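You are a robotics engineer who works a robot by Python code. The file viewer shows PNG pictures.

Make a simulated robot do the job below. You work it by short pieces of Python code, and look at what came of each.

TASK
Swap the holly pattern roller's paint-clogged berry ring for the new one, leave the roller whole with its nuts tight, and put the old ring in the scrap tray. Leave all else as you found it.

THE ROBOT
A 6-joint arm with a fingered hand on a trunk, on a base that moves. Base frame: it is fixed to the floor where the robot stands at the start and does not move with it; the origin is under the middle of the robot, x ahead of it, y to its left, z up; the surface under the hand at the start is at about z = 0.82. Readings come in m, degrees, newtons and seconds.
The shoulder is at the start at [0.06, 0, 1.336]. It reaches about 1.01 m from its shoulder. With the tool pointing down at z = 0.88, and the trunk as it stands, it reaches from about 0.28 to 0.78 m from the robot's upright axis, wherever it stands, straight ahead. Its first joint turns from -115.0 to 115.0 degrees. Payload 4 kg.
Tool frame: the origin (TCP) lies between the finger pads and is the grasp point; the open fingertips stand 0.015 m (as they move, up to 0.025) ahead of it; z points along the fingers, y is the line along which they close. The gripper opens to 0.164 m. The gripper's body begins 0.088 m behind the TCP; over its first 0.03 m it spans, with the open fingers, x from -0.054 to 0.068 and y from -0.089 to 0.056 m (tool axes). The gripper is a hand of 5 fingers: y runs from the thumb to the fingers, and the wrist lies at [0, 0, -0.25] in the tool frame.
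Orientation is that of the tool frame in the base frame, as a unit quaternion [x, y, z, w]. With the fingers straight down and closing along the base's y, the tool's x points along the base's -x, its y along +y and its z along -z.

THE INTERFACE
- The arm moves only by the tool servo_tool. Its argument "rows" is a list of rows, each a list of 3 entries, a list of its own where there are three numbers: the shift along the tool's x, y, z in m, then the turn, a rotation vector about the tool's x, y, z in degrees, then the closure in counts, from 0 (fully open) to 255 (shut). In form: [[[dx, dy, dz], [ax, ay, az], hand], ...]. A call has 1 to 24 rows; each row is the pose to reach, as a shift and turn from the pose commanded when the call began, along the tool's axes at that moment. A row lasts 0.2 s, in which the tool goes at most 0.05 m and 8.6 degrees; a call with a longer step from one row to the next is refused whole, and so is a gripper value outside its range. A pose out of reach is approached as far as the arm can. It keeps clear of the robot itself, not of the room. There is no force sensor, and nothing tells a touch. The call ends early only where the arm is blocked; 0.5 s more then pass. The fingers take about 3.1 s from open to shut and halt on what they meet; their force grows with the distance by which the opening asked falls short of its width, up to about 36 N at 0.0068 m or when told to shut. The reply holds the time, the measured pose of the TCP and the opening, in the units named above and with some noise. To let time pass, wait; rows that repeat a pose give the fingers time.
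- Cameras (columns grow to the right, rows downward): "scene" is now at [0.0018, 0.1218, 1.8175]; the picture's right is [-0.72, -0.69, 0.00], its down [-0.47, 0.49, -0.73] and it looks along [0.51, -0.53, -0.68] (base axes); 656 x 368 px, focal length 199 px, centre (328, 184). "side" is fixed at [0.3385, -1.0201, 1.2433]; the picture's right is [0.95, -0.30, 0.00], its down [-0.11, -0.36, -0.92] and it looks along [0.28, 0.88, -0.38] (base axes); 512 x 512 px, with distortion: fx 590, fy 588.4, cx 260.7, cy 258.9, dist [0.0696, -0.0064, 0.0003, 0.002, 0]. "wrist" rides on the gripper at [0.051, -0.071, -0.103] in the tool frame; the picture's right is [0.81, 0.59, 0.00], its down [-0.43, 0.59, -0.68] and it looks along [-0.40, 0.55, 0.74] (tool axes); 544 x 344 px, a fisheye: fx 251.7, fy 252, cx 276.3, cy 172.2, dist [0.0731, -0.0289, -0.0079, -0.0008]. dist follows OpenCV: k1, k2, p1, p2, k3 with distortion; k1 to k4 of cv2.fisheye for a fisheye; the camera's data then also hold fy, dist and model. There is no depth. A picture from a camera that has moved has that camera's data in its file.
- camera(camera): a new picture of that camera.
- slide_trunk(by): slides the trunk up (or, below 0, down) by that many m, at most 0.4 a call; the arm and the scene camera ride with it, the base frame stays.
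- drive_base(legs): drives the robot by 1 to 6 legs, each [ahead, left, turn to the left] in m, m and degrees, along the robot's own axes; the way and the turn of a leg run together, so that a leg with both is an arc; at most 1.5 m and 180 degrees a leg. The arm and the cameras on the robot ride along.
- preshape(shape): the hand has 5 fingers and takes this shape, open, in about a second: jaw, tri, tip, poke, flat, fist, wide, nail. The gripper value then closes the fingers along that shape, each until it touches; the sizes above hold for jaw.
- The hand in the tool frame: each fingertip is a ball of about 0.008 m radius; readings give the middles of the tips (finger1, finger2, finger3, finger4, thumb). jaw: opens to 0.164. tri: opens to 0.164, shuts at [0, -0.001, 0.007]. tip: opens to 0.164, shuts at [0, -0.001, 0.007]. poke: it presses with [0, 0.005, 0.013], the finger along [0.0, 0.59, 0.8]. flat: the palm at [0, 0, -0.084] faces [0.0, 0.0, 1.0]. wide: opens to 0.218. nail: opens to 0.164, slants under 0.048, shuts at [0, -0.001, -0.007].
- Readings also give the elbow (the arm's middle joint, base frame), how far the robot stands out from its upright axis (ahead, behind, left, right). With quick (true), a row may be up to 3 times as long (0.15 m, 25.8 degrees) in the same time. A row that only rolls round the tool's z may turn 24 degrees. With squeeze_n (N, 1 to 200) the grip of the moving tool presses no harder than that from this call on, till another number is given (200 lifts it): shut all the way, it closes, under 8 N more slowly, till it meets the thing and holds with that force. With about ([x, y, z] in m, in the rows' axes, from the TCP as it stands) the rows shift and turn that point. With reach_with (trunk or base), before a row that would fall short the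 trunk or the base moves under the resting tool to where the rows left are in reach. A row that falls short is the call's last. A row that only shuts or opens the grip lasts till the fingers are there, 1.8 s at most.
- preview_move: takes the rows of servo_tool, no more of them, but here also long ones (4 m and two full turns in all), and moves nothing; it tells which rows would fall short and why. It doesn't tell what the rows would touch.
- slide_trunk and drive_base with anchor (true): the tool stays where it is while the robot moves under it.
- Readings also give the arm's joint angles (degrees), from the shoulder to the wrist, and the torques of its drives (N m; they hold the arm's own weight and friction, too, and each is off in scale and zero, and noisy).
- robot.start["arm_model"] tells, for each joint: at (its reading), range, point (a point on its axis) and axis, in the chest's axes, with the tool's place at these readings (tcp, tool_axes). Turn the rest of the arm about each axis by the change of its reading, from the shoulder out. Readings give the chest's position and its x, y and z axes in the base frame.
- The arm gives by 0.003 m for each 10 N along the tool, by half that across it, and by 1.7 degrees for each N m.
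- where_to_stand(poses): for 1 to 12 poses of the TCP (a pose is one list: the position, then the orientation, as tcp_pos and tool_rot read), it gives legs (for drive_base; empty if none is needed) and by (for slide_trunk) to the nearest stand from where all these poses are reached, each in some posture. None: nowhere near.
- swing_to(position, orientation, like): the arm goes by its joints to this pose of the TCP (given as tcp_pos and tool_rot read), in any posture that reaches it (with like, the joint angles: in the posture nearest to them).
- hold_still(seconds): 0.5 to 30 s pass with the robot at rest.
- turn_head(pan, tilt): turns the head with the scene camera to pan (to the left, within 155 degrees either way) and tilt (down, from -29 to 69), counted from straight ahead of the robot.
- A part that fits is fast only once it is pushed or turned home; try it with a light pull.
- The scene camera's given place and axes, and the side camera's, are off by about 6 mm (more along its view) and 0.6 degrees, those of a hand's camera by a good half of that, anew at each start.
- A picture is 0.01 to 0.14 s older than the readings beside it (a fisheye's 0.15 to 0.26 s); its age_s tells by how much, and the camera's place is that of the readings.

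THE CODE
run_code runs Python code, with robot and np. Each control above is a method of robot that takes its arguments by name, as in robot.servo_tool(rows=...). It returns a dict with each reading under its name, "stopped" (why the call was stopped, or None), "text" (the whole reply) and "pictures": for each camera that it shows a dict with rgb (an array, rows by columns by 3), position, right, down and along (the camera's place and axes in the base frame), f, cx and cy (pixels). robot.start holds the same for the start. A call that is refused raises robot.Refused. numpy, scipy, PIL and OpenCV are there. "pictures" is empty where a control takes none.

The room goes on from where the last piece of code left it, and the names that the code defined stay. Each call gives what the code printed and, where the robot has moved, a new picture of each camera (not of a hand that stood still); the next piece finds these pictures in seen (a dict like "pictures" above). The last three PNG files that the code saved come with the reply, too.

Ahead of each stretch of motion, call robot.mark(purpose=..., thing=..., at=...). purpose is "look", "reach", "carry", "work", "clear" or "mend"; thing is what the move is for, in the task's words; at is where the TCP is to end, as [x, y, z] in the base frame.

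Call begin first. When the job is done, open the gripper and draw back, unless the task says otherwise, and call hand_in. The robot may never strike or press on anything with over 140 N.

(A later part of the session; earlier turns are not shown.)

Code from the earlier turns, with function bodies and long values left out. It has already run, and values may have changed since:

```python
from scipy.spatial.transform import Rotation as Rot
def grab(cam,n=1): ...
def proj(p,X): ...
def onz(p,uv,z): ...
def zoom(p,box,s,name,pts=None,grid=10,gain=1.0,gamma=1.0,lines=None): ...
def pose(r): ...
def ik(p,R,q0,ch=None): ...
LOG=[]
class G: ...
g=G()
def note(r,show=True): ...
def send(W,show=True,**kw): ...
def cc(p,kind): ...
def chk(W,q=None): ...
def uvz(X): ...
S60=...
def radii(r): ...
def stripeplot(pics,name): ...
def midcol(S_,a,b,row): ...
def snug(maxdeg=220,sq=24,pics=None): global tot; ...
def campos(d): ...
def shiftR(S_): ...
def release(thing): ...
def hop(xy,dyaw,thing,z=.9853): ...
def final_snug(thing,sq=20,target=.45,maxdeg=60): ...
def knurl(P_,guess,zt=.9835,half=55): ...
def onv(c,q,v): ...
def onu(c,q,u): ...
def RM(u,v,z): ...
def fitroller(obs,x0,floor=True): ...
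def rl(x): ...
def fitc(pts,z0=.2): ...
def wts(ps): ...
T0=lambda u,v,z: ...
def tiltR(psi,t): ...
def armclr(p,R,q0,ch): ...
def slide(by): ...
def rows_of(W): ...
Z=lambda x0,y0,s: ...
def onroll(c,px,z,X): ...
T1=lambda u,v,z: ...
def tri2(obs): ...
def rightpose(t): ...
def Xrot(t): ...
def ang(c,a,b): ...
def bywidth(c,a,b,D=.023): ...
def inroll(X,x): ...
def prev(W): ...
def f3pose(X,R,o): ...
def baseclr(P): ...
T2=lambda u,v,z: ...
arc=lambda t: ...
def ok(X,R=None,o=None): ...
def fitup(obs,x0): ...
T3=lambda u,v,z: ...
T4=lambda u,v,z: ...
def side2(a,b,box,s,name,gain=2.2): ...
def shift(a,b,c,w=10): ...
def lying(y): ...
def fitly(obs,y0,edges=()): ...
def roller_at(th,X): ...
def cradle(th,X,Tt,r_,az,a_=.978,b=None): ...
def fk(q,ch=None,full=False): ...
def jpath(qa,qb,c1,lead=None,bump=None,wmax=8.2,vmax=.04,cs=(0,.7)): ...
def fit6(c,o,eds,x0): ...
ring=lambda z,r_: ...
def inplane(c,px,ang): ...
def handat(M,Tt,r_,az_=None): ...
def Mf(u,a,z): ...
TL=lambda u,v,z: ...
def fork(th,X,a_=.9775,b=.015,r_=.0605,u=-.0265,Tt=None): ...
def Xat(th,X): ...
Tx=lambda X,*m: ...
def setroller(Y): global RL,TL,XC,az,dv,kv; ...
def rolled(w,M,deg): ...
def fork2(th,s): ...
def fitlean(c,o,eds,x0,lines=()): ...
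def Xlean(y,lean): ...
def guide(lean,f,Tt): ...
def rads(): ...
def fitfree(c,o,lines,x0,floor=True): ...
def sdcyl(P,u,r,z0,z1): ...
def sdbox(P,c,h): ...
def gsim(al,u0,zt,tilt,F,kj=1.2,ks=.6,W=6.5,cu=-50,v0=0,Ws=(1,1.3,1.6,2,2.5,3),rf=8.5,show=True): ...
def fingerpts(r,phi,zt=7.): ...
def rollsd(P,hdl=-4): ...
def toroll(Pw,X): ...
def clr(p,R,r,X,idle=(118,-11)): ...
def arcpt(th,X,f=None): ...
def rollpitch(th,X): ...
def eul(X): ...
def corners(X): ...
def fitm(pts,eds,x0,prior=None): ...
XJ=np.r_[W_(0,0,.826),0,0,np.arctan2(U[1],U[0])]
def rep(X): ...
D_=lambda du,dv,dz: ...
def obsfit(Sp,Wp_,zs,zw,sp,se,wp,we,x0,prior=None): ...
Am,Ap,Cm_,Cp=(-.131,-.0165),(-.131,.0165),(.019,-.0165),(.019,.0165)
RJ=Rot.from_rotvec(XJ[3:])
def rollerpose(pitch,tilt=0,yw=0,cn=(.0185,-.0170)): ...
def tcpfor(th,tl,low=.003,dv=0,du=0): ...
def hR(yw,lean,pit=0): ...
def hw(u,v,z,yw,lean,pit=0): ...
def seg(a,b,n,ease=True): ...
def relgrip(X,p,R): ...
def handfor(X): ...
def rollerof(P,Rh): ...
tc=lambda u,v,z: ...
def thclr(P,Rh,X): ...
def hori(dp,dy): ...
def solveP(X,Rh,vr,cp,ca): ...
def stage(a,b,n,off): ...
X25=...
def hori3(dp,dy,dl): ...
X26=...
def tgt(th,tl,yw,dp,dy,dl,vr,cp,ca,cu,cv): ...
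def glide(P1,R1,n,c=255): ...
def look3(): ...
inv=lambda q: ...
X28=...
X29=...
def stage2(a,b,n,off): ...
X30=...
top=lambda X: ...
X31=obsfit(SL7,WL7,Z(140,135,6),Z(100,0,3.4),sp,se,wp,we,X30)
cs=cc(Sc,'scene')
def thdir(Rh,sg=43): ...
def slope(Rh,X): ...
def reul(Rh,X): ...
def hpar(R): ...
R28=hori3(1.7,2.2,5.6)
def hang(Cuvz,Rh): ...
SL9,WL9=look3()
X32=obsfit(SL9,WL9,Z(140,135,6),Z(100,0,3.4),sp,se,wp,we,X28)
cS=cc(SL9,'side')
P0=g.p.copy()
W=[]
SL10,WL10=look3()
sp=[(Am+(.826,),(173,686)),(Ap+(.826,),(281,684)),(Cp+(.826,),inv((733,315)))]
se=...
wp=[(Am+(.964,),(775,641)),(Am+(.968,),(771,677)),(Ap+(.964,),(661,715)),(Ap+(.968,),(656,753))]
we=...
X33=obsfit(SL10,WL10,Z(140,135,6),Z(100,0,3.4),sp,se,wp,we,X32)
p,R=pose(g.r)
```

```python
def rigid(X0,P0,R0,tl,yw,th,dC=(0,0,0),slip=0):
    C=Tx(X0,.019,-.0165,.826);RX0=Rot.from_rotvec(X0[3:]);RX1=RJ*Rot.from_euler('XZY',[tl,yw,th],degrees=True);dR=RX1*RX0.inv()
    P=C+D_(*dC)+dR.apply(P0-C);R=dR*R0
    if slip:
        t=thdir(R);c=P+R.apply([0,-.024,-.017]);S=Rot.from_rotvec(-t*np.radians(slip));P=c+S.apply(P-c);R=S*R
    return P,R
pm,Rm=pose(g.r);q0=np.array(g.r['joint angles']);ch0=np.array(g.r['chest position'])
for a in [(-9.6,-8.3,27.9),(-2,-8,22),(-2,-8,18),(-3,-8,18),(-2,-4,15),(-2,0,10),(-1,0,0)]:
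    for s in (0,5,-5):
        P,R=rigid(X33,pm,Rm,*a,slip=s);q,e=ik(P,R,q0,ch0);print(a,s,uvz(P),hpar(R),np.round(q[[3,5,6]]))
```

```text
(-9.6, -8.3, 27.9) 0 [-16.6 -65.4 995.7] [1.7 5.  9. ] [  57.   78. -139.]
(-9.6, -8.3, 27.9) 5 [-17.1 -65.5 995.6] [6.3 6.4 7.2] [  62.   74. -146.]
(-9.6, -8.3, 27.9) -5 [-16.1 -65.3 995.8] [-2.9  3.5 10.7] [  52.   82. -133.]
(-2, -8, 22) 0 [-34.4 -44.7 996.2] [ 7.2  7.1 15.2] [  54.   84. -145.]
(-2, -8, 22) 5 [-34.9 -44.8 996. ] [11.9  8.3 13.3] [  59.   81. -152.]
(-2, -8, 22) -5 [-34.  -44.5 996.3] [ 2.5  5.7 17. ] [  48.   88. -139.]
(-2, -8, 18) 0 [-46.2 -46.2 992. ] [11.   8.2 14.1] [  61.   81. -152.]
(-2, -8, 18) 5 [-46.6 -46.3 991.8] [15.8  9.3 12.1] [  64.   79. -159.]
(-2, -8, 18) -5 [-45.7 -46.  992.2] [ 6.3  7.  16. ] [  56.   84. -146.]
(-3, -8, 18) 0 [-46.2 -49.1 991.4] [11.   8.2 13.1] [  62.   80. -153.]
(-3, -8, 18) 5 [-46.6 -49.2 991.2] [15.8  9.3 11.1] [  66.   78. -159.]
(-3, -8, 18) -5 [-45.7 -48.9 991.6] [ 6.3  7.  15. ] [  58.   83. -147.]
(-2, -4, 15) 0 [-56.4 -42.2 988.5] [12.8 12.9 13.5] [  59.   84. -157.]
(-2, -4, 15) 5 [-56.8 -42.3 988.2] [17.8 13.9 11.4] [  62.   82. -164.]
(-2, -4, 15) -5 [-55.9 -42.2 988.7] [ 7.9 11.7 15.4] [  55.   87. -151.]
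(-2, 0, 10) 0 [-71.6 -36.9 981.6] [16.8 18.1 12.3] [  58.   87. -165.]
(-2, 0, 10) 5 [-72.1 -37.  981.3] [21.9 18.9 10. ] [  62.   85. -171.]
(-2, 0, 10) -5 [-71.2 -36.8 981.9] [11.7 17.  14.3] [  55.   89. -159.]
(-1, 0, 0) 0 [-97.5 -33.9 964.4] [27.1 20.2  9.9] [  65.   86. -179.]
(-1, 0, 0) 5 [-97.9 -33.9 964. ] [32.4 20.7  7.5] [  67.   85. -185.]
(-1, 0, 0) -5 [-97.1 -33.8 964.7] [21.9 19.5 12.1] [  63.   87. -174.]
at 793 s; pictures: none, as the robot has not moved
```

```python
def rigid2(X0,P0,R0,tl,yw,th,dC=(0,0,0),slip=0,sk=0):
    n=Rot.from_rotvec(X0[3:]).apply([0,0,1.]);c=Tx(X0,-.090,0,.962);S=Rot.from_rotvec(-n*np.radians(sk))
    return rigid(X0,c+S.apply(P0-c),S*R0,tl,yw,th,dC,slip)
off=g.p-pm;print('off',np.round(off*1000,1))
W=[];n=10
for k in range(1,n+1):
    f=.5-.5*np.cos(np.pi*k/n);ft=min(1,f*1.25)
    P,R=rigid2(X33,pm,Rm,-9.6+6.8*ft,-8.3+1.8*f,27.9-8.4*f,dC=(.3*f,-.5*f,0),slip=-1*f,sk=3.5*ft)
    W.append((P+off+D_(0,0,-1.0*f),R,255))
Q=chk(W);print(np.round(Q[:,5],1),uvz(P),hpar(R))
```

```text
off [1.5 0.3 3.6]
rows 10 q min [ -32.   59.    0.   57.   41.   78. -148.] max [ -28.   60.    0.   61.   48.   80. -139.] end [ -28.   59.    0.   61.   48.   79. -148.]
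[78.4 78.5 78.7 78.9 79.2 79.6 80.  79.6 79.4 79.4] [-40.1 -46.9 992.7] [ 9.   5.8 12.9]
at 793 s; pictures: none, as the robot has not moved
```

```python
robot.mark(purpose="mend",thing="holly pattern roller",at=[float(x) for x in W[-1][0]])
r=send(W)
SL11,WL11=look3()
```

```text
t 795.1 stop None tcp [ 0.5121 -0.0601  0.992 ] err mm [ 0.1  0.6 -3.2] rot err [-0.1  0.2  0.2] yaw 64.0 open 0.0
  q [-27.7, 59.3, 0.0, 60.2, 48.0, 79.4, -148.5] tq [1.16, -28.97, 2.14, -12.95, 1.67, 0.5, -0.49] chest z 1.1785
  tips [[88.0, -28.3, 6.8], [6.1, 4.4, 5.6], [-3.9, 4.2, 8.9], [-89.2, -28.8, 4.8], [0.9, -3.1, 5.9]]
[-38.5 -46.  992. ]
at 795 s; pictures: scene, wrist, side, s.png, w.png, s2.png
```

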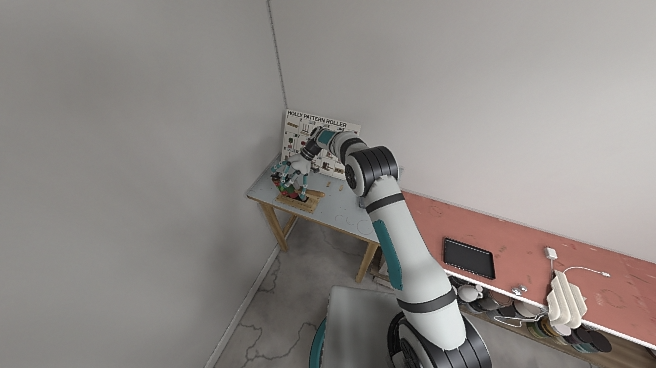

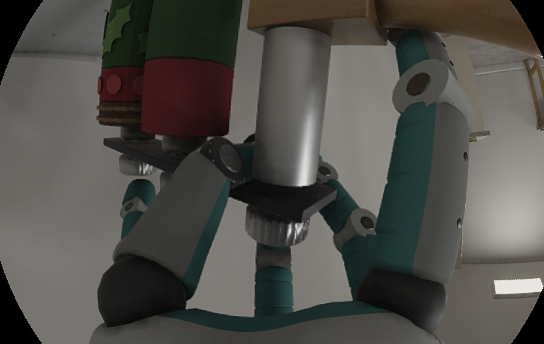

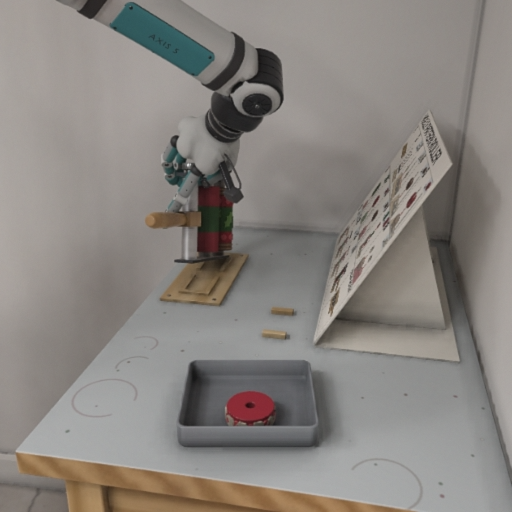

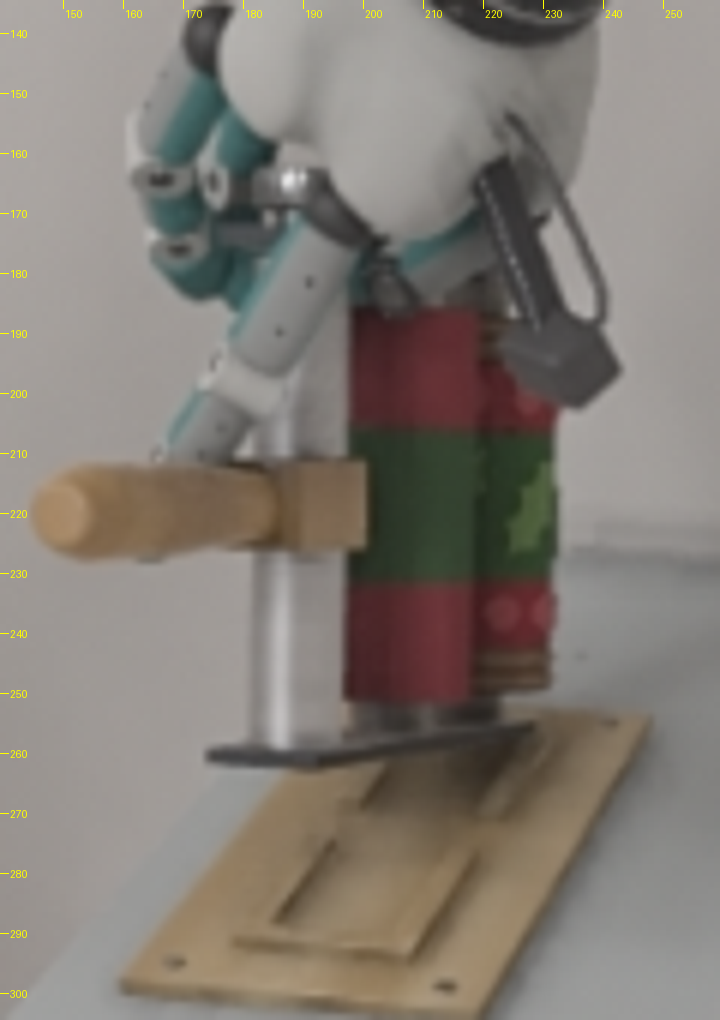

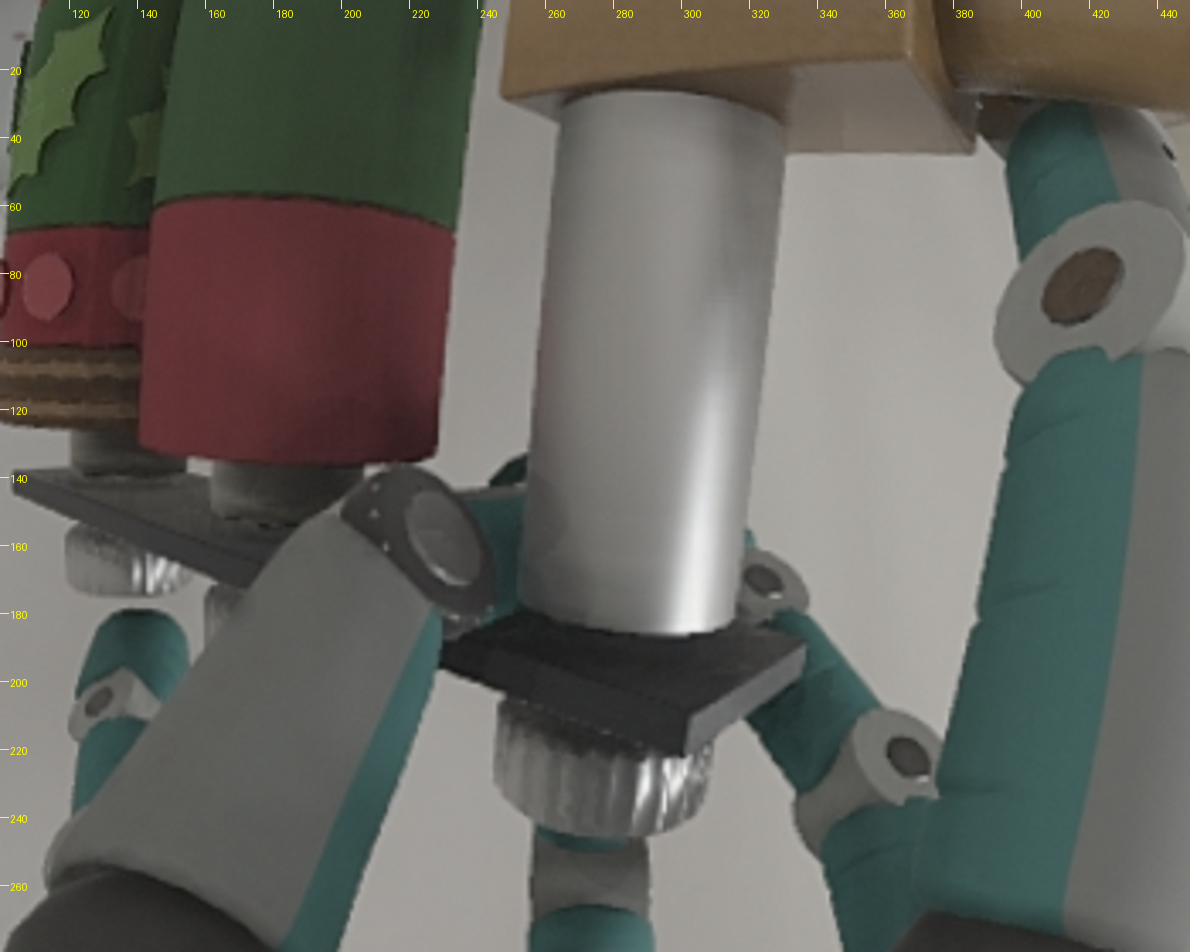

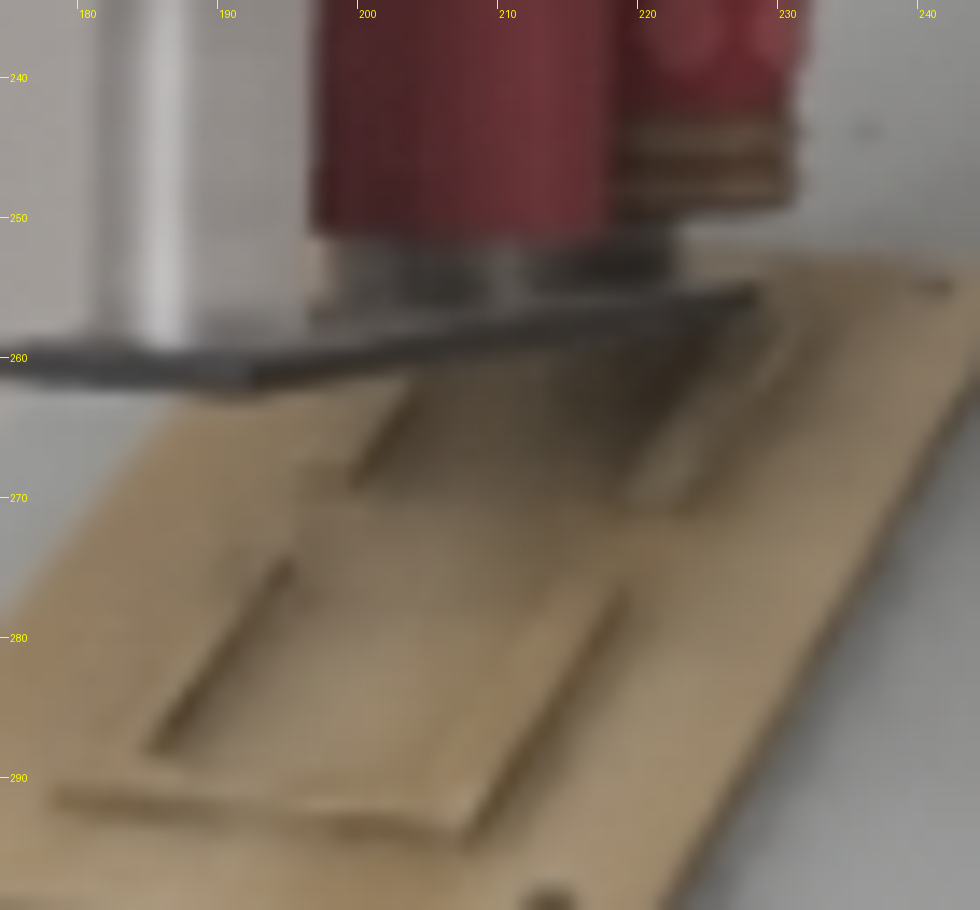

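```python
sp=[(Am+(.826,),(207,762)),(Ap+(.826,),(320,768)),(Cp+(.826,),inv((757,312)))]
se=[(-.112,(253,580)),(-.112,(250,720)),(-.112,(346,580)),(-.112,(342,720)),(-.052,(479,340)),(-.052,(472,680)),(0,(556,450)),(0,(549,670))]
wp=[(Am+(.964,),(806,644)),(Am+(.968,),(803,678)),(Ap+(.964,),(688,718)),(Ap+(.968,),(684,758)),(Cp+(.964,),(13,470))]
we=[(-.112,(555,150)),(-.112,(525,570)),(-.112,(782,200)),(-.112,(740,590)),(-.052,(168,50)),(-.052,(141,420)),(-.052,(478,60)),(-.052,(440,420))]
X34=obsfit(SL11,WL11,Z(140,135,6),Z(100,0,3.4),sp,se,wp,we,X33)
p,R=pose(g.r);print(thclr(p,R,X34),slope(R,X34));print(clr(p,R,5,X34,(93,5)))
from PIL import Image
S11b=grab('side',10)
def cropz(S,box=(195,242,240,275),s=20,gam=.7):
    a=np.asarray(S['rgb'],float)[box[1]:box[3],box[0]:box[2]];a=np.clip(a/200,0,1)**gam*255
    return Image.fromarray(a.astype(np.uint8)).resize((a.shape[1]*s,a.shape[0]*s),Image.BICUBIC)
ims=[cropz(S,s=14) for S in (SL10,S11b,S60,SL9)]
im=Image.new('RGB',(ims[0].width*2,ims[0].height*2))
for i,x in enumerate(ims): im.paste(x,((i%2)*x.width,(i//2)*x.height))
im.save('/tmp/c.png')
```

```text
[ 0.7 -1.8 -0.1 -0.8 -0.2  0.4  1.4 -0.5  1.  -0.8  0.8 -0.8  0.4 -0.5  0.1 -0.2  0.9  0.4 -0.2  0.1 -0.4  1.4 -0.6  0.  -0.1 -1.5 -0.1  1.   0.8
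 -0.6  0.1  0.7]
yaw,pitch,roll [-8.4 17.9 -3.7]  edge-first (XZY) [-3.5 -7.2 18.3]
corners C-,C+,A-,A+ [[15.8, -12.8, 829.1], [11.7, 19.9, 831.1], [-125.4, -33.6, 875.1], [-129.6, -1.0, 877.1]]
tcp uvz [-38.5 -46.  992. ] in roller [-86.8 -32.5 964.4] tips [[-142.0, -32.0, 890.0], [-90.0, -40.0, 961.0], [-81.0, -41.0, 965.0], [-5.0, -2.0, 998.0], [-83.0, -35.0, 959.0]]
(np.float64(-0.6624532640808276), np.float64(4.338327453706238), np.float64(1.891840402447798)) [8.3 4.2]
['f1 handle -7', 'f2 plate 15', 'f3 plate 14', 'f4 nC 5', 'th plate -1']
at 795 s; pictures: c.png
```

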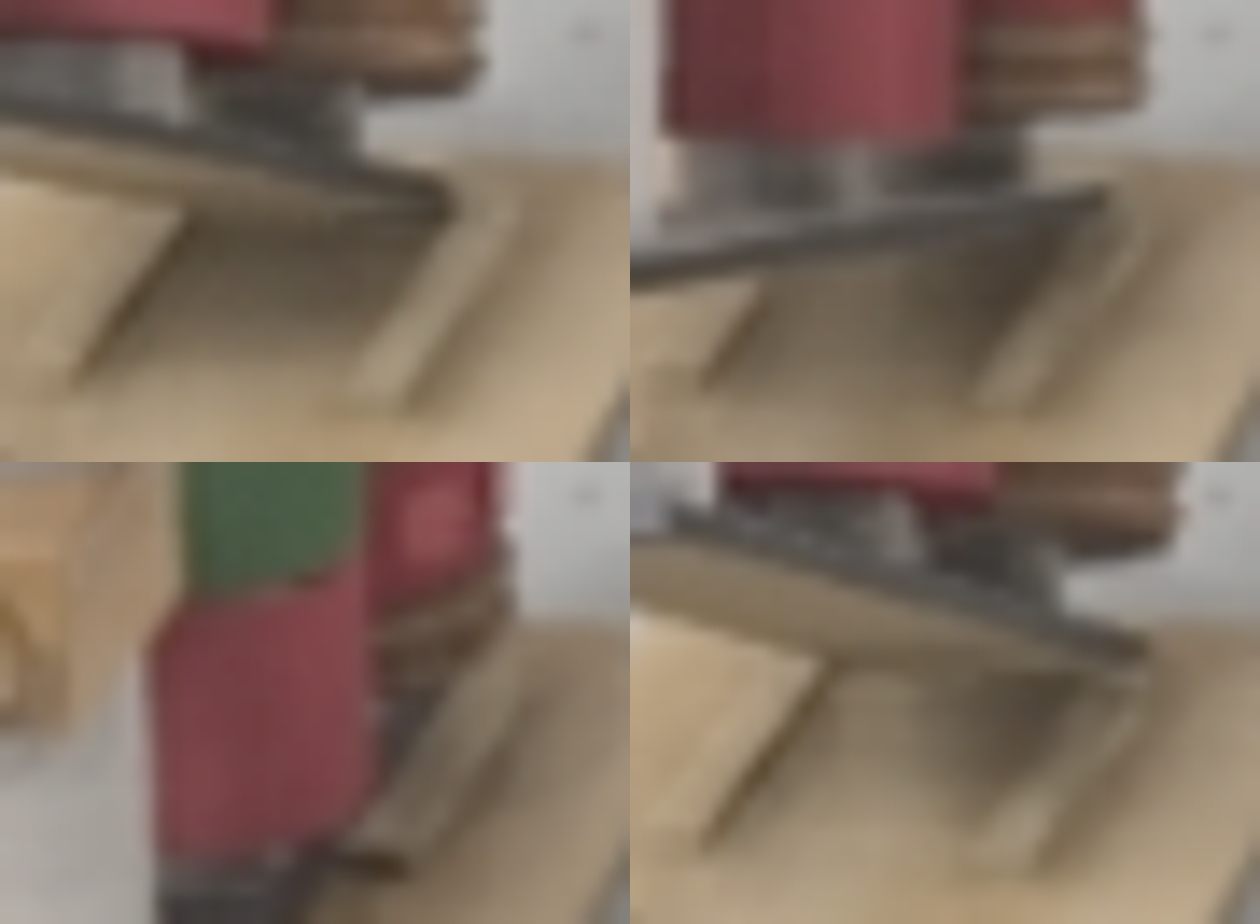

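```python
pm,Rm=pose(g.r);q0=np.array(g.r['joint angles']);ch0=np.array(g.r['chest position'])
print('skews',[(k,slope(Rh_,globals()[k])) for k,Rh_ in (('X22',hori3(.1,-8,.6)),('X23',hori3(0,-.3,.7)),('X27',hori3(2,-1.1,5.5)))])
cands=[((-4.5,3,29),-4,7),((-4.5,3,29),0,7),((-4.5,3,29),-4,3),((-3,0,18),-4,5),((-2,0,8),-8,7),((0,0,0),-12,12)]
for a,s,k in cands:
    P,R=rigid2(X34,pm,Rm,*a,dC=(0,-4,-3),slip=s,sk=k);out=[]
    for dch in [(0,0,0),(0,0,100),(0,0,180),(0,0,250),(40,40,120),(80,40,120)]:
        q,e=ik(P,R,q0,ch0+D_(*dch));out.append('%s%s'%(np.round(q[[3,5,6]]).astype(int).tolist(),'' if e<1e-3 else '!'))
    print(a,s,k,uvz(P),hpar(R),' '.join(out))
```

```text
skews [('X22', array([21.4,  1.2])), ('X23', array([19.2,  1.5])), ('X27', array([15.6,  3.1]))]
(-4.5, 3, 29) -4 7 [ -6.5 -44.3 994.9] [-6.3  5.4 12.1] [28, 95, -126] [20, 92, -128] [12, 89, -130]! [12, 83, -133]! [56, 76, -140] [66, 73, -144]
(-4.5, 3, 29) 0 7 [ -6.9 -44.4 994.8] [-2.6  6.7 10.9] [36, 89, -132] [32, 85, -135] [12, 88, -133]! [12, 82, -136]! [60, 73, -145] [69, 71, -149]
(-4.5, 3, 29) -4 3 [ -8.5 -44.7 996. ] [-7.5  8.7 14.2] [12, 103, -124]! [12, 97, -128]! [12, 91, -132]! [12, 85, -135]! [50, 82, -140] [62, 78, -145]
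(-3, 0, 18) -4 5 [-38.9 -40.9 988.6] [ 4.6  7.4 13.5] [53, 84, -144] [48, 80, -148] [39, 79, -150] [12, 84, -144] [68, 72, -157] [76, 70, -161]
(-2, 0, 8) -8 7 [-65.  -37.3 977. ] [11.   7.3 14.3] [63, 80, -154] [58, 77, -159] [49, 75, -161] [34, 76, -159] [75, 70, -168] [81, 70, -172]
(0, 0, 0) -12 12 [-82.3 -31.  965.1] [16.4  3.9 16.6] [69, 78, -160] [63, 75, -165] [54, 74, -167] [40, 75, -165] [78, 70, -174] [84, 70, -178]
at 795 s; pictures: none, as the robot has not moved
```

```python
print(uvz(np.r_[g.r['robot x, y, heading'][:2],0]))
cands=[((-4.5,3,29),0,7),((-4.5,3,29),0,3),((-4.5,3,29),-4,7),((-3,0,18),-4,5),((-2,0,8),-8,7),((0,0,0),-12,12),((0,0,0),-14,15)]
for dch in [(100,0,0),(60,40,0),(100,40,0),(80,55,0),(120,55,0),(100,0,100),(60,30,80),(80,30,60)]:
    out=[]
    for a,s,k in cands:
        P,R=rigid2(X34,pm,Rm,*a,dC=(0,-4,-3),slip=s,sk=k)
        q,e=ik(P,R,q0,ch0+D_(*dch));out.append('%s%s'%(np.round(q[[3,5,6]]).astype(int).tolist(),'' if e<1e-3 else '!'))
    print(dch,' '.join(out))
```

```text
[-627.9 -467.1    0. ]
(100, 0, 0) [67, 81, -145] [63, 86, -146] [64, 84, -140] [75, 80, -155] [81, 79, -165] [85, 78, -170] [86, 77, -167]
(60, 40, 0) [68, 79, -142] [63, 83, -142] [64, 82, -137] [76, 77, -153] [83, 75, -163] [88, 74, -169] [89, 73, -166]
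(100, 40, 0) [76, 77, -146] [72, 81, -147] [73, 79, -141] [83, 76, -157] [89, 75, -167] [93, 75, -172] [94, 73, -169]
(80, 55, 0) [75, 76, -144] [71, 81, -145] [72, 79, -139] [83, 75, -155] [89, 74, -165] [93, 73, -172] [95, 72, -169]
(120, 55, 0) [83, 75, -148] [79, 79, -149] [80, 77, -143] [89, 75, -159] [95, 74, -169] [98, 74, -175] [99, 72, -172]
(100, 0, 100) [65, 75, -149] [60, 80, -150] [62, 78, -144] [72, 75, -160] [76, 74, -170] [79, 74, -175] [81, 73, -173]
(60, 30, 80) [64, 75, -145] [59, 80, -146] [61, 78, -140] [72, 74, -157] [78, 73, -167] [82, 72, -173] [83, 71, -170]
(80, 30, 60) [69, 75, -147] [65, 80, -147] [66, 78, -142] [77, 74, -158] [82, 73, -168] [86, 73, -174] [87, 71, -171]
at 795 s; pictures: none, as the robot has not moved
```

```python
for z_ in (.82,1.0,1.1,1.2):
    print(z_,[ (uvz(onz(cs,(px[0]/2,px[1]/2),z_))-[-480.5,-566.7,0]).tolist() for px in ((665,573),(820,590))])
print([(L['time_s'],L['stands out']) for L in LOG if 'stands out' in L and L['stands out'][0]<.45][:5])
Sc2=grab('scene',2);zoom(Sc2,(270,170,520,368),4,'/tmp/sc.png',grid=20,gamma=.8)
```

```text
0.82 [[258.6, 157.40000000000003, 820.0], [-17.69999999999999, 240.10000000000002, 820.0]]
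1.0 [[246.4, 118.60000000000002, 1000.0], [29.899999999999977, 183.40000000000003, 1000.0]]
1.1 [[239.6, 97.10000000000002, 1100.0], [56.30000000000001, 151.90000000000003, 1100.0]]
1.2 [[232.8, 75.50000000000006, 1200.0], [82.80000000000001, 120.40000000000003, 1200.0]]
[(121.2, [0.441, 0.343, 0.308, 0.442]), (123.5, [0.447, 0.343, 0.308, 0.447]), (178.5, [0.415, 0.343, 0.308, 0.488]), (180.0, [0.419, 0.343, 0.308, 0.494]), (317.2, [0.419, 0.343, 0.308, 0.494])]
at 795 s; pictures: sc.png
```

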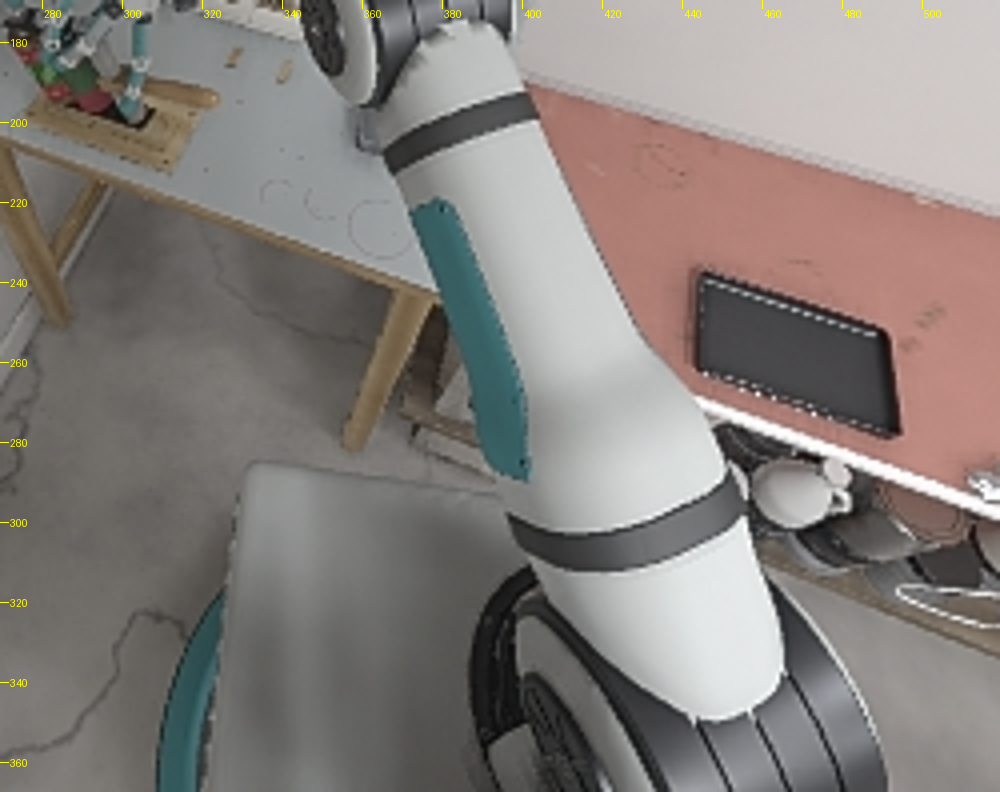

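```python
pb,Rb=pose(g.r)
robot.mark(purpose="mend",thing="holly pattern roller",at=[float(x) for x in pb])
r=robot.drive_base(legs=[[0.061,0.056,0]],anchor=True);note(r)
pa,Ra_=pose(r);print(r['robot x, y, heading'],uvz(pb),uvz(pa),np.round(np.degrees((Ra_*Rb.inv()).as_rotvec()),1))
SL12,WL12=look3()
```

```text
t 797.4 stop None tcp [ 0.5115 -0.0606  0.9917] err mm [-0.5  0.1 -3.5] rot err [-0.1  0.2  0.2] yaw 64.0 open 0.0
  q [-25.7, 46.4, 0.0, 84.4, 49.2, 73.2, -158.3] tq [0.52, -25.74, 2.07, -11.92, 1.71, 1.11, -0.37] chest z 1.1783
  tips [[89.2, -28.7, 6.2], [6.1, 4.4, 5.6], [-3.9, 4.2, 8.9], [-89.2, -28.8, 4.8], [0.9, -3.1, 5.9]]
[-0.0759, -0.3298, -15.3] [-38.5 -46.  992. ] [-39.2 -46.2 991.7] [0. 0. 0.]
[-39.2 -46.2 991.7]
at 797 s; pictures: scene, wrist, side, s.png, w.png, s2.png
```

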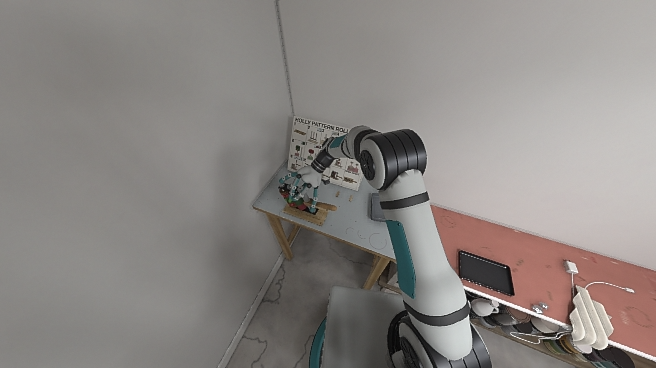

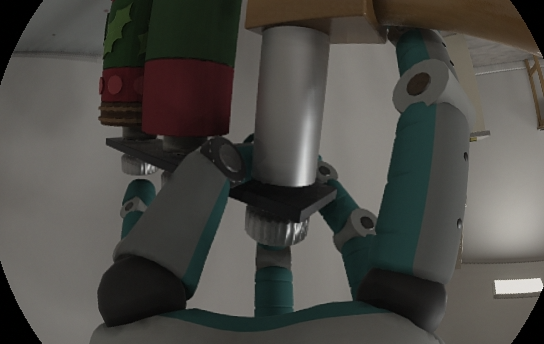

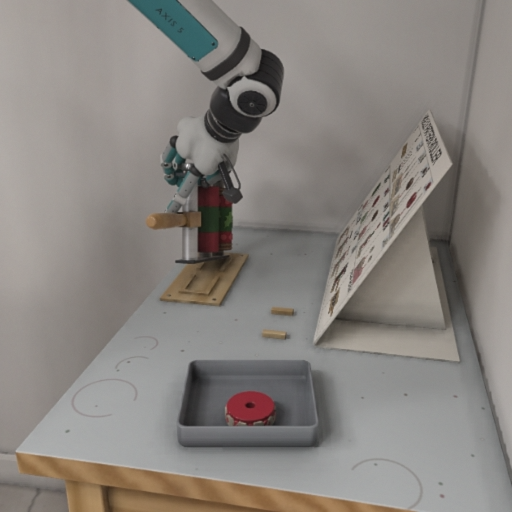

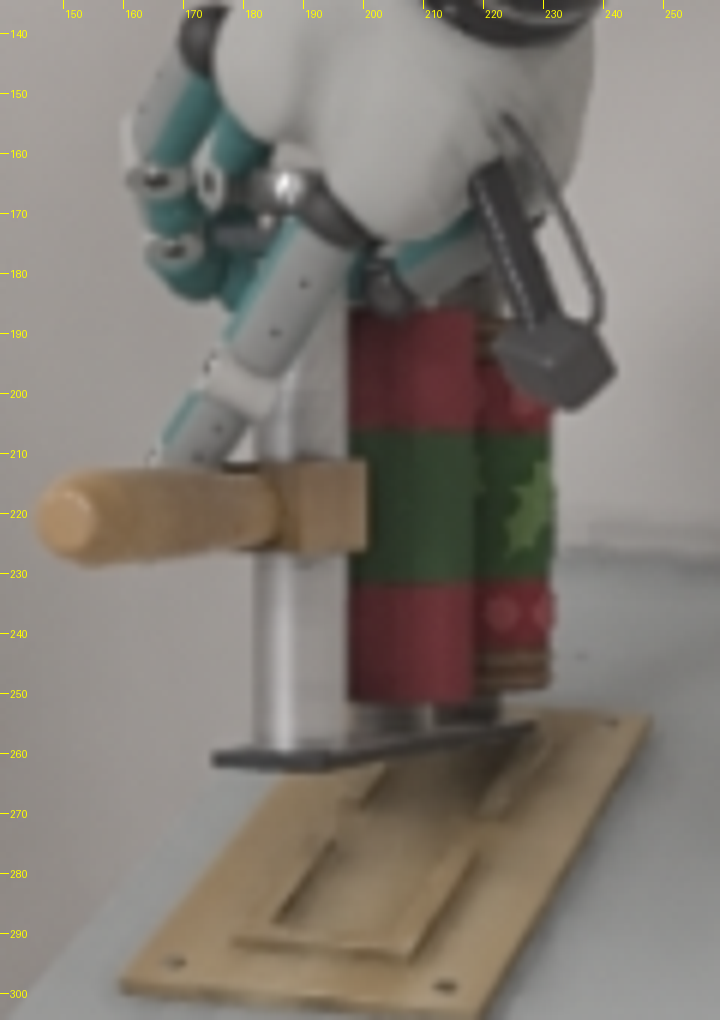

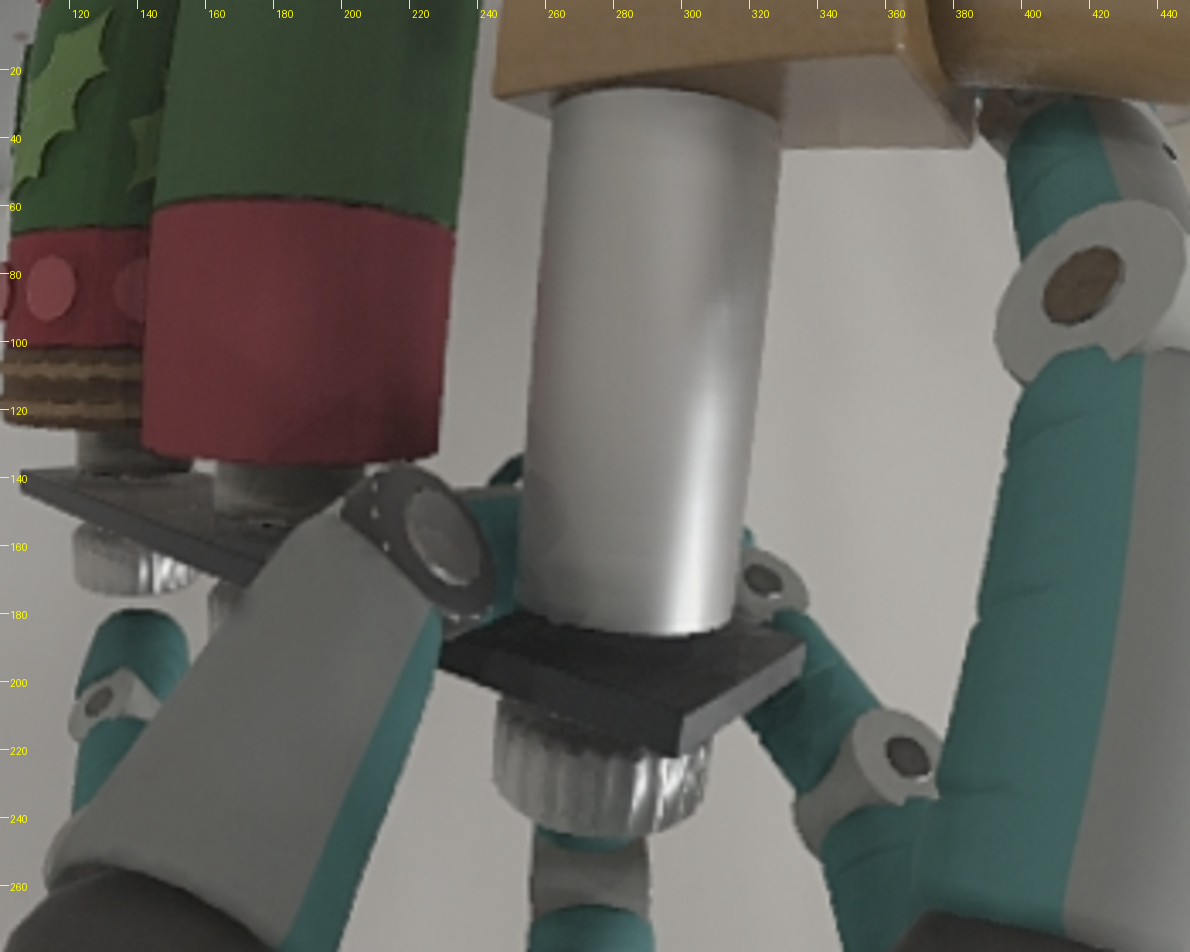

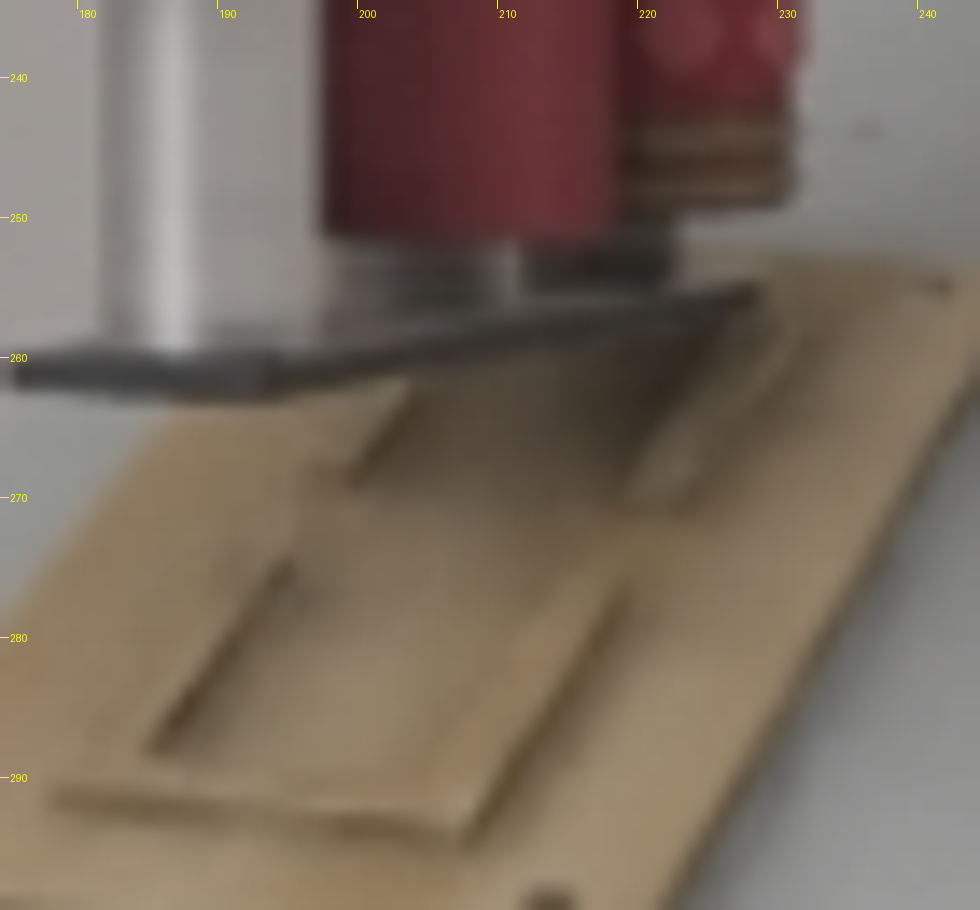

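```python
pm,Rm=pose(g.r);off=D_(0,0,3.0);g.p=pm+off
Cp0=Tx(X34,.019,.0165,.826)
def Xof(tl,yw,th,corner,pos):
    R=RJ*Rot.from_euler('XZY',[tl,yw,th],degrees=True);return np.r_[pos-R.apply(RM(.019,corner*.0165,.826)),R.as_rotvec()]
W=[];n=14;ss=lambda x:.5-.5*np.cos(np.pi*np.clip(x,0,1))
P0s=solveP(X34,Rm,-32.5,-.7,4.0)[0];d0=pm-P0s;print(np.round(d0*1000,1))
for k in range(1,n+1):
    t=k/n;fy=ss(t/.65);fp=ss((t-.25)/.75)
    a=(-3.5-1*fp,-7.0+9.5*fy,18.2+11.3*fp)
    _,R=rigid2(X34,pm,Rm,*a,slip=-1.5*fp,sk=5.5*fy)
    X=Xof(*a,1,Cp0+D_(3*ss((t-.8)/.2),0,.5*ss((t-.8)/.2)))
    P=solveP(X,R,-32,-.7-.8*fp,4.0-5*fp)[0]+d0*(1-fp)
    W.append((P+off+D_(0,0,.7*fp),R,255))
Q=chk(W);print(np.round(Q[:,5],1));print([uvz(w[0]).tolist() for w in W[1::2]],hpar(R),slope(R,X),clr(P,R,5,X,(93,5)))
```

```text
[-0.4 -0.2 -0.4]
rows 14 q min [ -30.   47.    0.   68.   37.   74. -158.] max [ -25.   52.    0.   84.   49.   81. -140.] end [ -30.   52.    0.   68.   37.   81. -140.]
[73.9 74.1 74.4 74.9 75.4 76.1 76.8 77.6 78.3 79.1 79.8 80.5 81.  81.2]
[[-40.7, -44.5, 994.5], [-42.1, -41.8, 994.4], [-40.1, -39.2, 995.9], [-33.7, -38.4, 998.8], [-25.1, -39.5, 1001.9], [-17.5, -40.6, 1004.1], [-12.4, -41.0, 1005.2]] [-4.8  6.8 12.2] [13.8  4.2] ['f1 handle -1', 'f2 plate 15', 'f3 plate 13', 'f4 nC 4', 'th plate -1']
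at 797 s; pictures: none, as the robot has not moved
```

```python
W=[];n=14
for k in range(1,n+1):
    t=k/n;fy=ss(t/.65);fp=ss((t-.25)/.75)
    a=(-3.5-2*fp,-7.0+9.0*fy,18.2+11.3*fp)
    _,R=rigid2(X34,pm,Rm,*a,slip=-1.0*fp,sk=5.5*fy)
    X=Xof(*a,1,Cp0+D_(3*ss((t-.8)/.2),0,.3*ss((t-.8)/.2)))
    P=solveP(X,R,-32,-.7-.8*fp,4.0-5*fp)[0]+d0*(1-fp)
    W.append((P+off+D_(0,0,.5*fp),R,255))
Q=chk(W);print(hpar(R),uvz(P))
assert Q[:,5].max()<80.5
robot.mark(purpose="mend",thing="holly pattern roller",at=[float(x) for x in W[-1][0]])
r=send(W)
SL13,WL13=look3()
```

```text
rows 14 q min [ -31.   47.    0.   71.   37.   74. -158.] max [ -25.   51.    0.   84.   49.   79. -141.] end [ -31.   51.    0.   71.   37.   79. -141.]
[-4.2  6.5 11. ] [ -12.1  -44.2 1000.2]
t 800.7 stop None tcp [ 0.5239 -0.0374  0.9974] err mm [-2.7  0.6 -6.3] rot err [0.3 0.4 0.2] yaw 57.0 open 0.0
  q [-30.9, 50.7, 0.0, 71.1, 37.0, 78.8, -141.5] tq [0.71, -29.65, 1.88, -13.41, 1.74, 0.88, -0.56] chest z 1.1784
  tips [[88.0, -27.5, 5.5], [6.1, 4.4, 5.6], [-5.4, 4.4, 8.3], [-89.2, -28.8, 4.8], [-0.2, -4.2, 6.1]]
[-12.9 -46.9 997.4]
at 801 s; pictures: scene, wrist, side, s.png, w.png, s2.png
```

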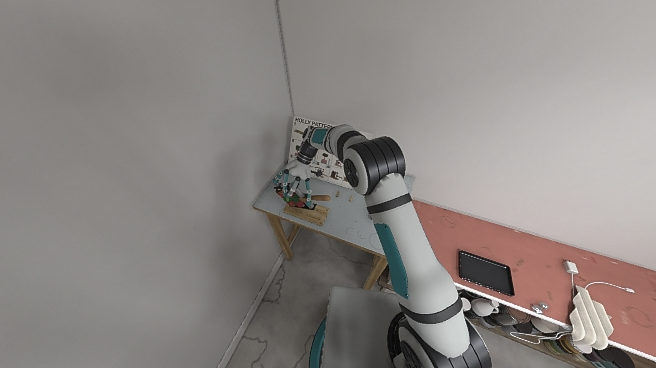

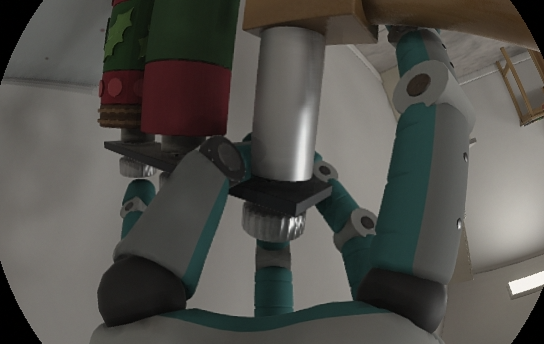

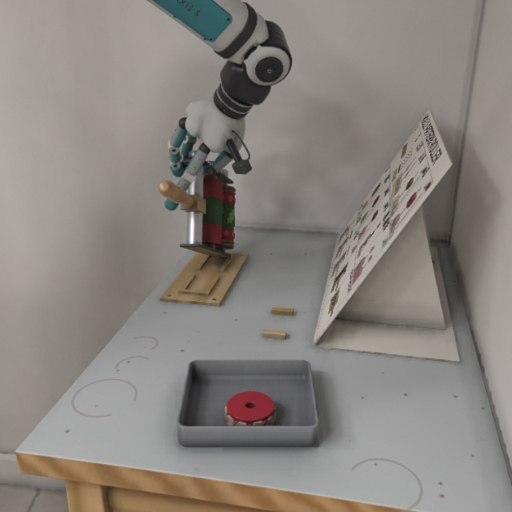

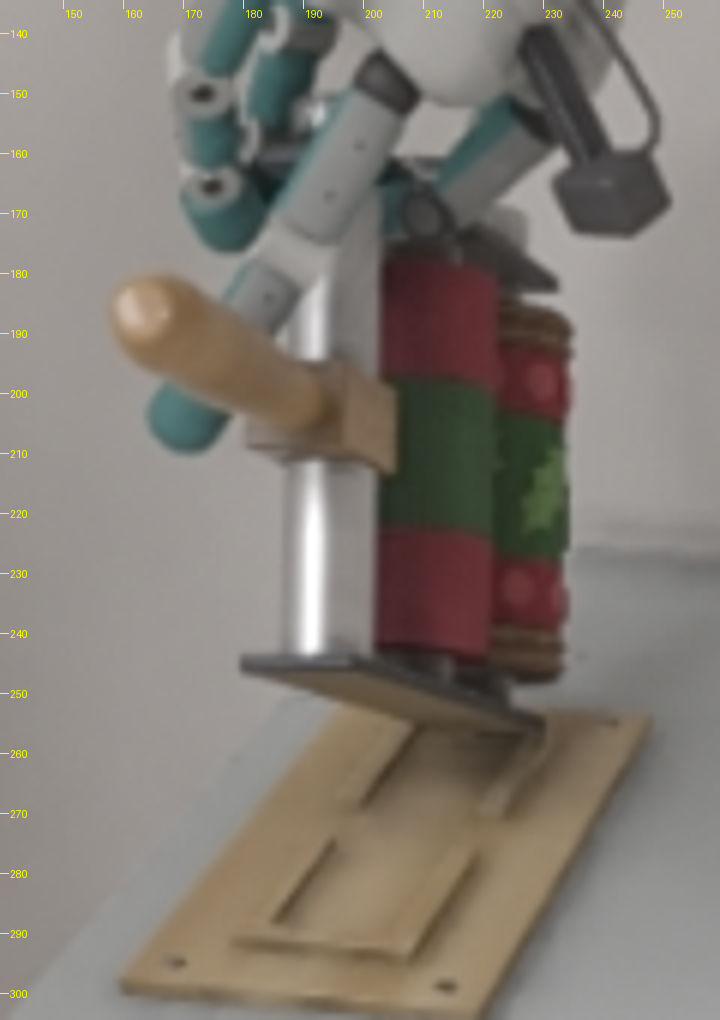

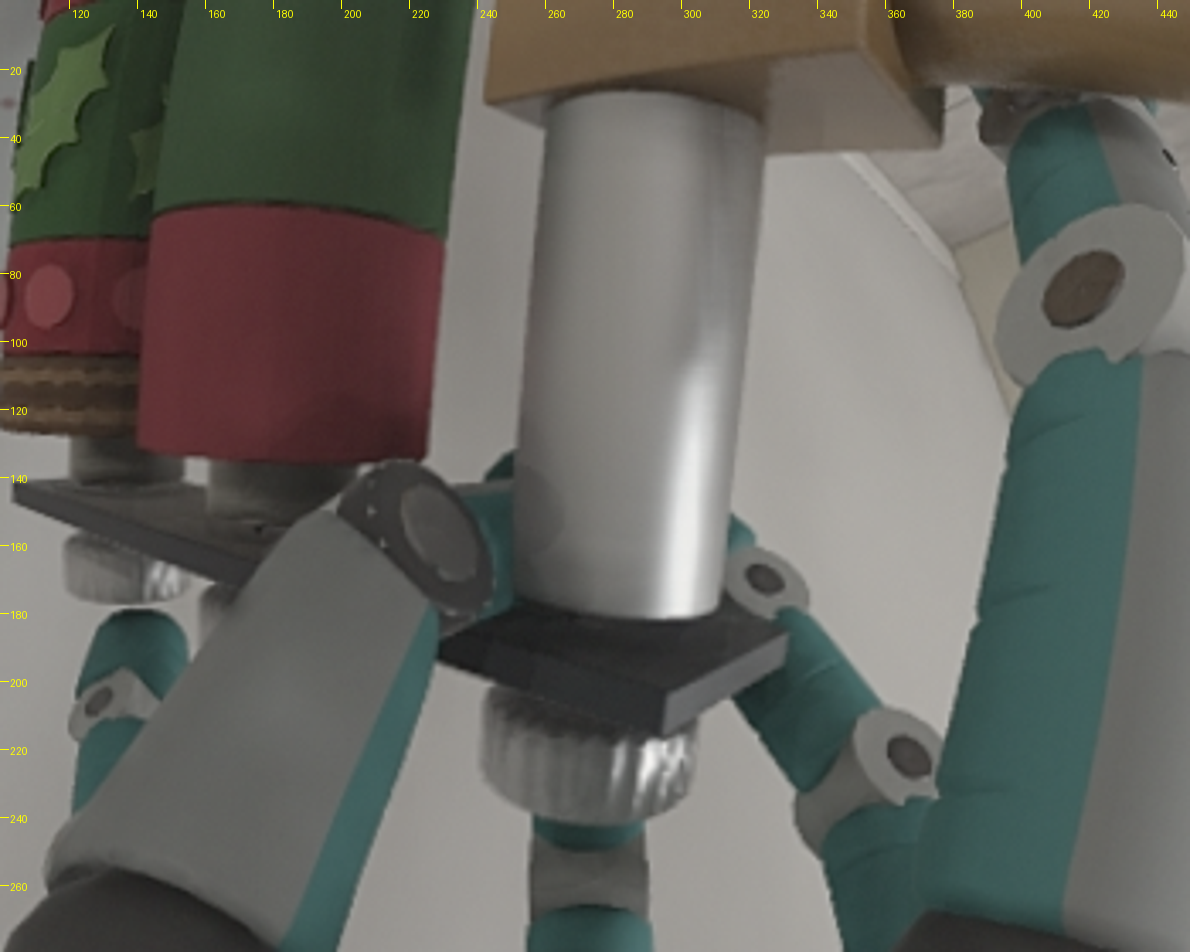

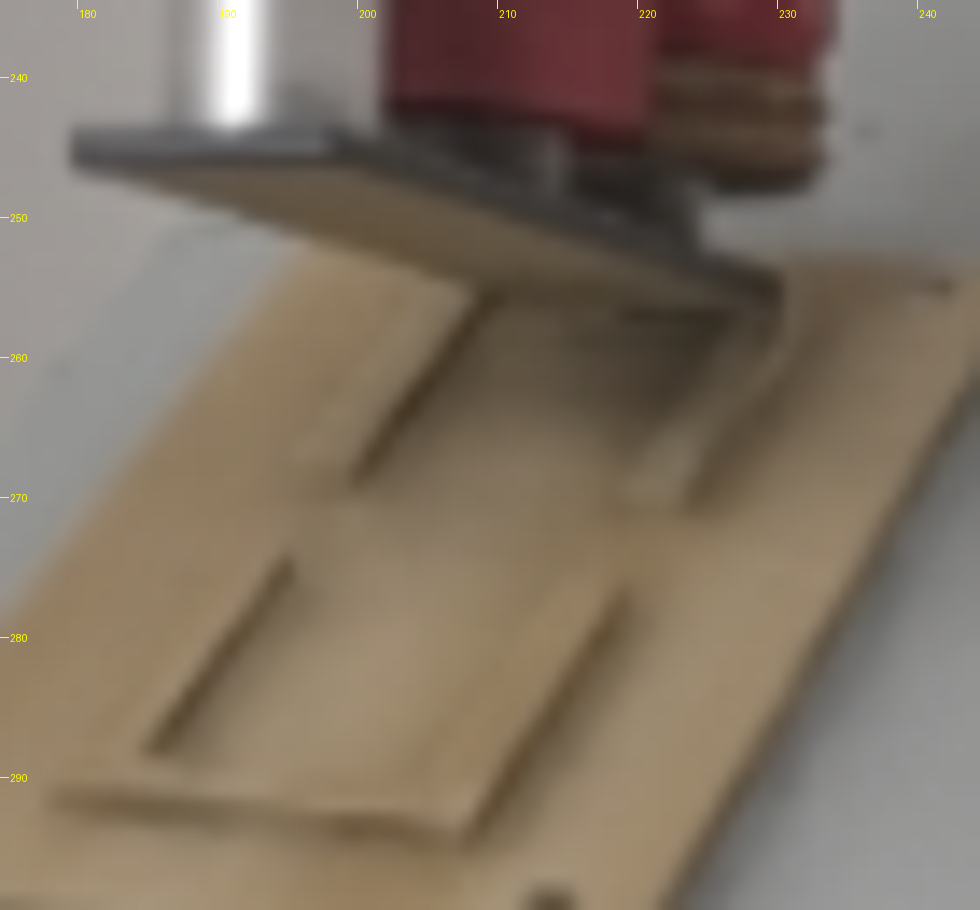

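```python
sp=[(Am+(.826,),(242,671)),(Ap+(.826,),(357,672)),(Cp+(.826,),inv((783,310)))]
se=[(-.112,(285,520)),(-.112,(282,640)),(-.112,(375,500)),(-.112,(374,640)),(-.052,(496,300)),(-.052,(490,630)),(0,(569,360)),(0,(564,640))]
wp=[(Am+(.964,),(789,634)),(Am+(.968,),(785,668)),(Ap+(.964,),(667,697)),(Ap+(.968,),(662,738)),(Cp+(.964,),(14,483))]
we=[(-.112,(542,150)),(-.112,(514,570)),(-.112,(762,200)),(-.112,(722,570)),(-.052,(168,50)),(-.052,(139,420)),(-.052,(465,60)),(-.052,(429,420))]
X35=obsfit(SL13,WL13,Z(140,135,6),Z(100,0,3.4),sp,se,wp,we,X32)
p,R=pose(g.r);print(thclr(p,R,X35),slope(R,X35));print(clr(p,R,5,X35,(93,5)))
```

```text
[ 0.2 -2.3 -0.2 -3.1 -0.7 -0.9  1.3 -1.4  1.1 -1.6  1.  -2.4  0.8 -2.1 -0.1 -0.5  1.   0.4 -1.2  0.1 -1.4  0.5 -0.8  0.8 -0.5 -1.8  0.6  1.   1.
 -0.5 -0.1  0.6]
yaw,pitch,roll [-6.9 28.1 -7.1]  edge-first (XZY) [-6.3 -3.5 28.6]
corners C-,C+,A-,A+ [[15.8, -10.2, 828.1], [13.7, 22.5, 831.8], [-115.7, -26.1, 898.7], [-117.7, 6.6, 902.3]]
tcp uvz [-12.9 -46.9 997.4] in roller [-89.6 -32.5 963. ] tips [[-148.0, -29.0, 891.0], [-93.0, -40.0, 959.0], [-83.0, -41.0, 965.0], [-7.0, -3.0, 995.0], [-85.0, -34.0, 957.0]]
(np.float64(0.4542614864096919), np.float64(1.370182997548408), np.float64(4.764495315697458)) [8.3 2.5]
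['f1 handle -8', 'f2 plate 15', 'f3 plate 14', 'f4 nC 2', 'th plate 0']
at 801 s; pictures: none, as the robot has not moved
```

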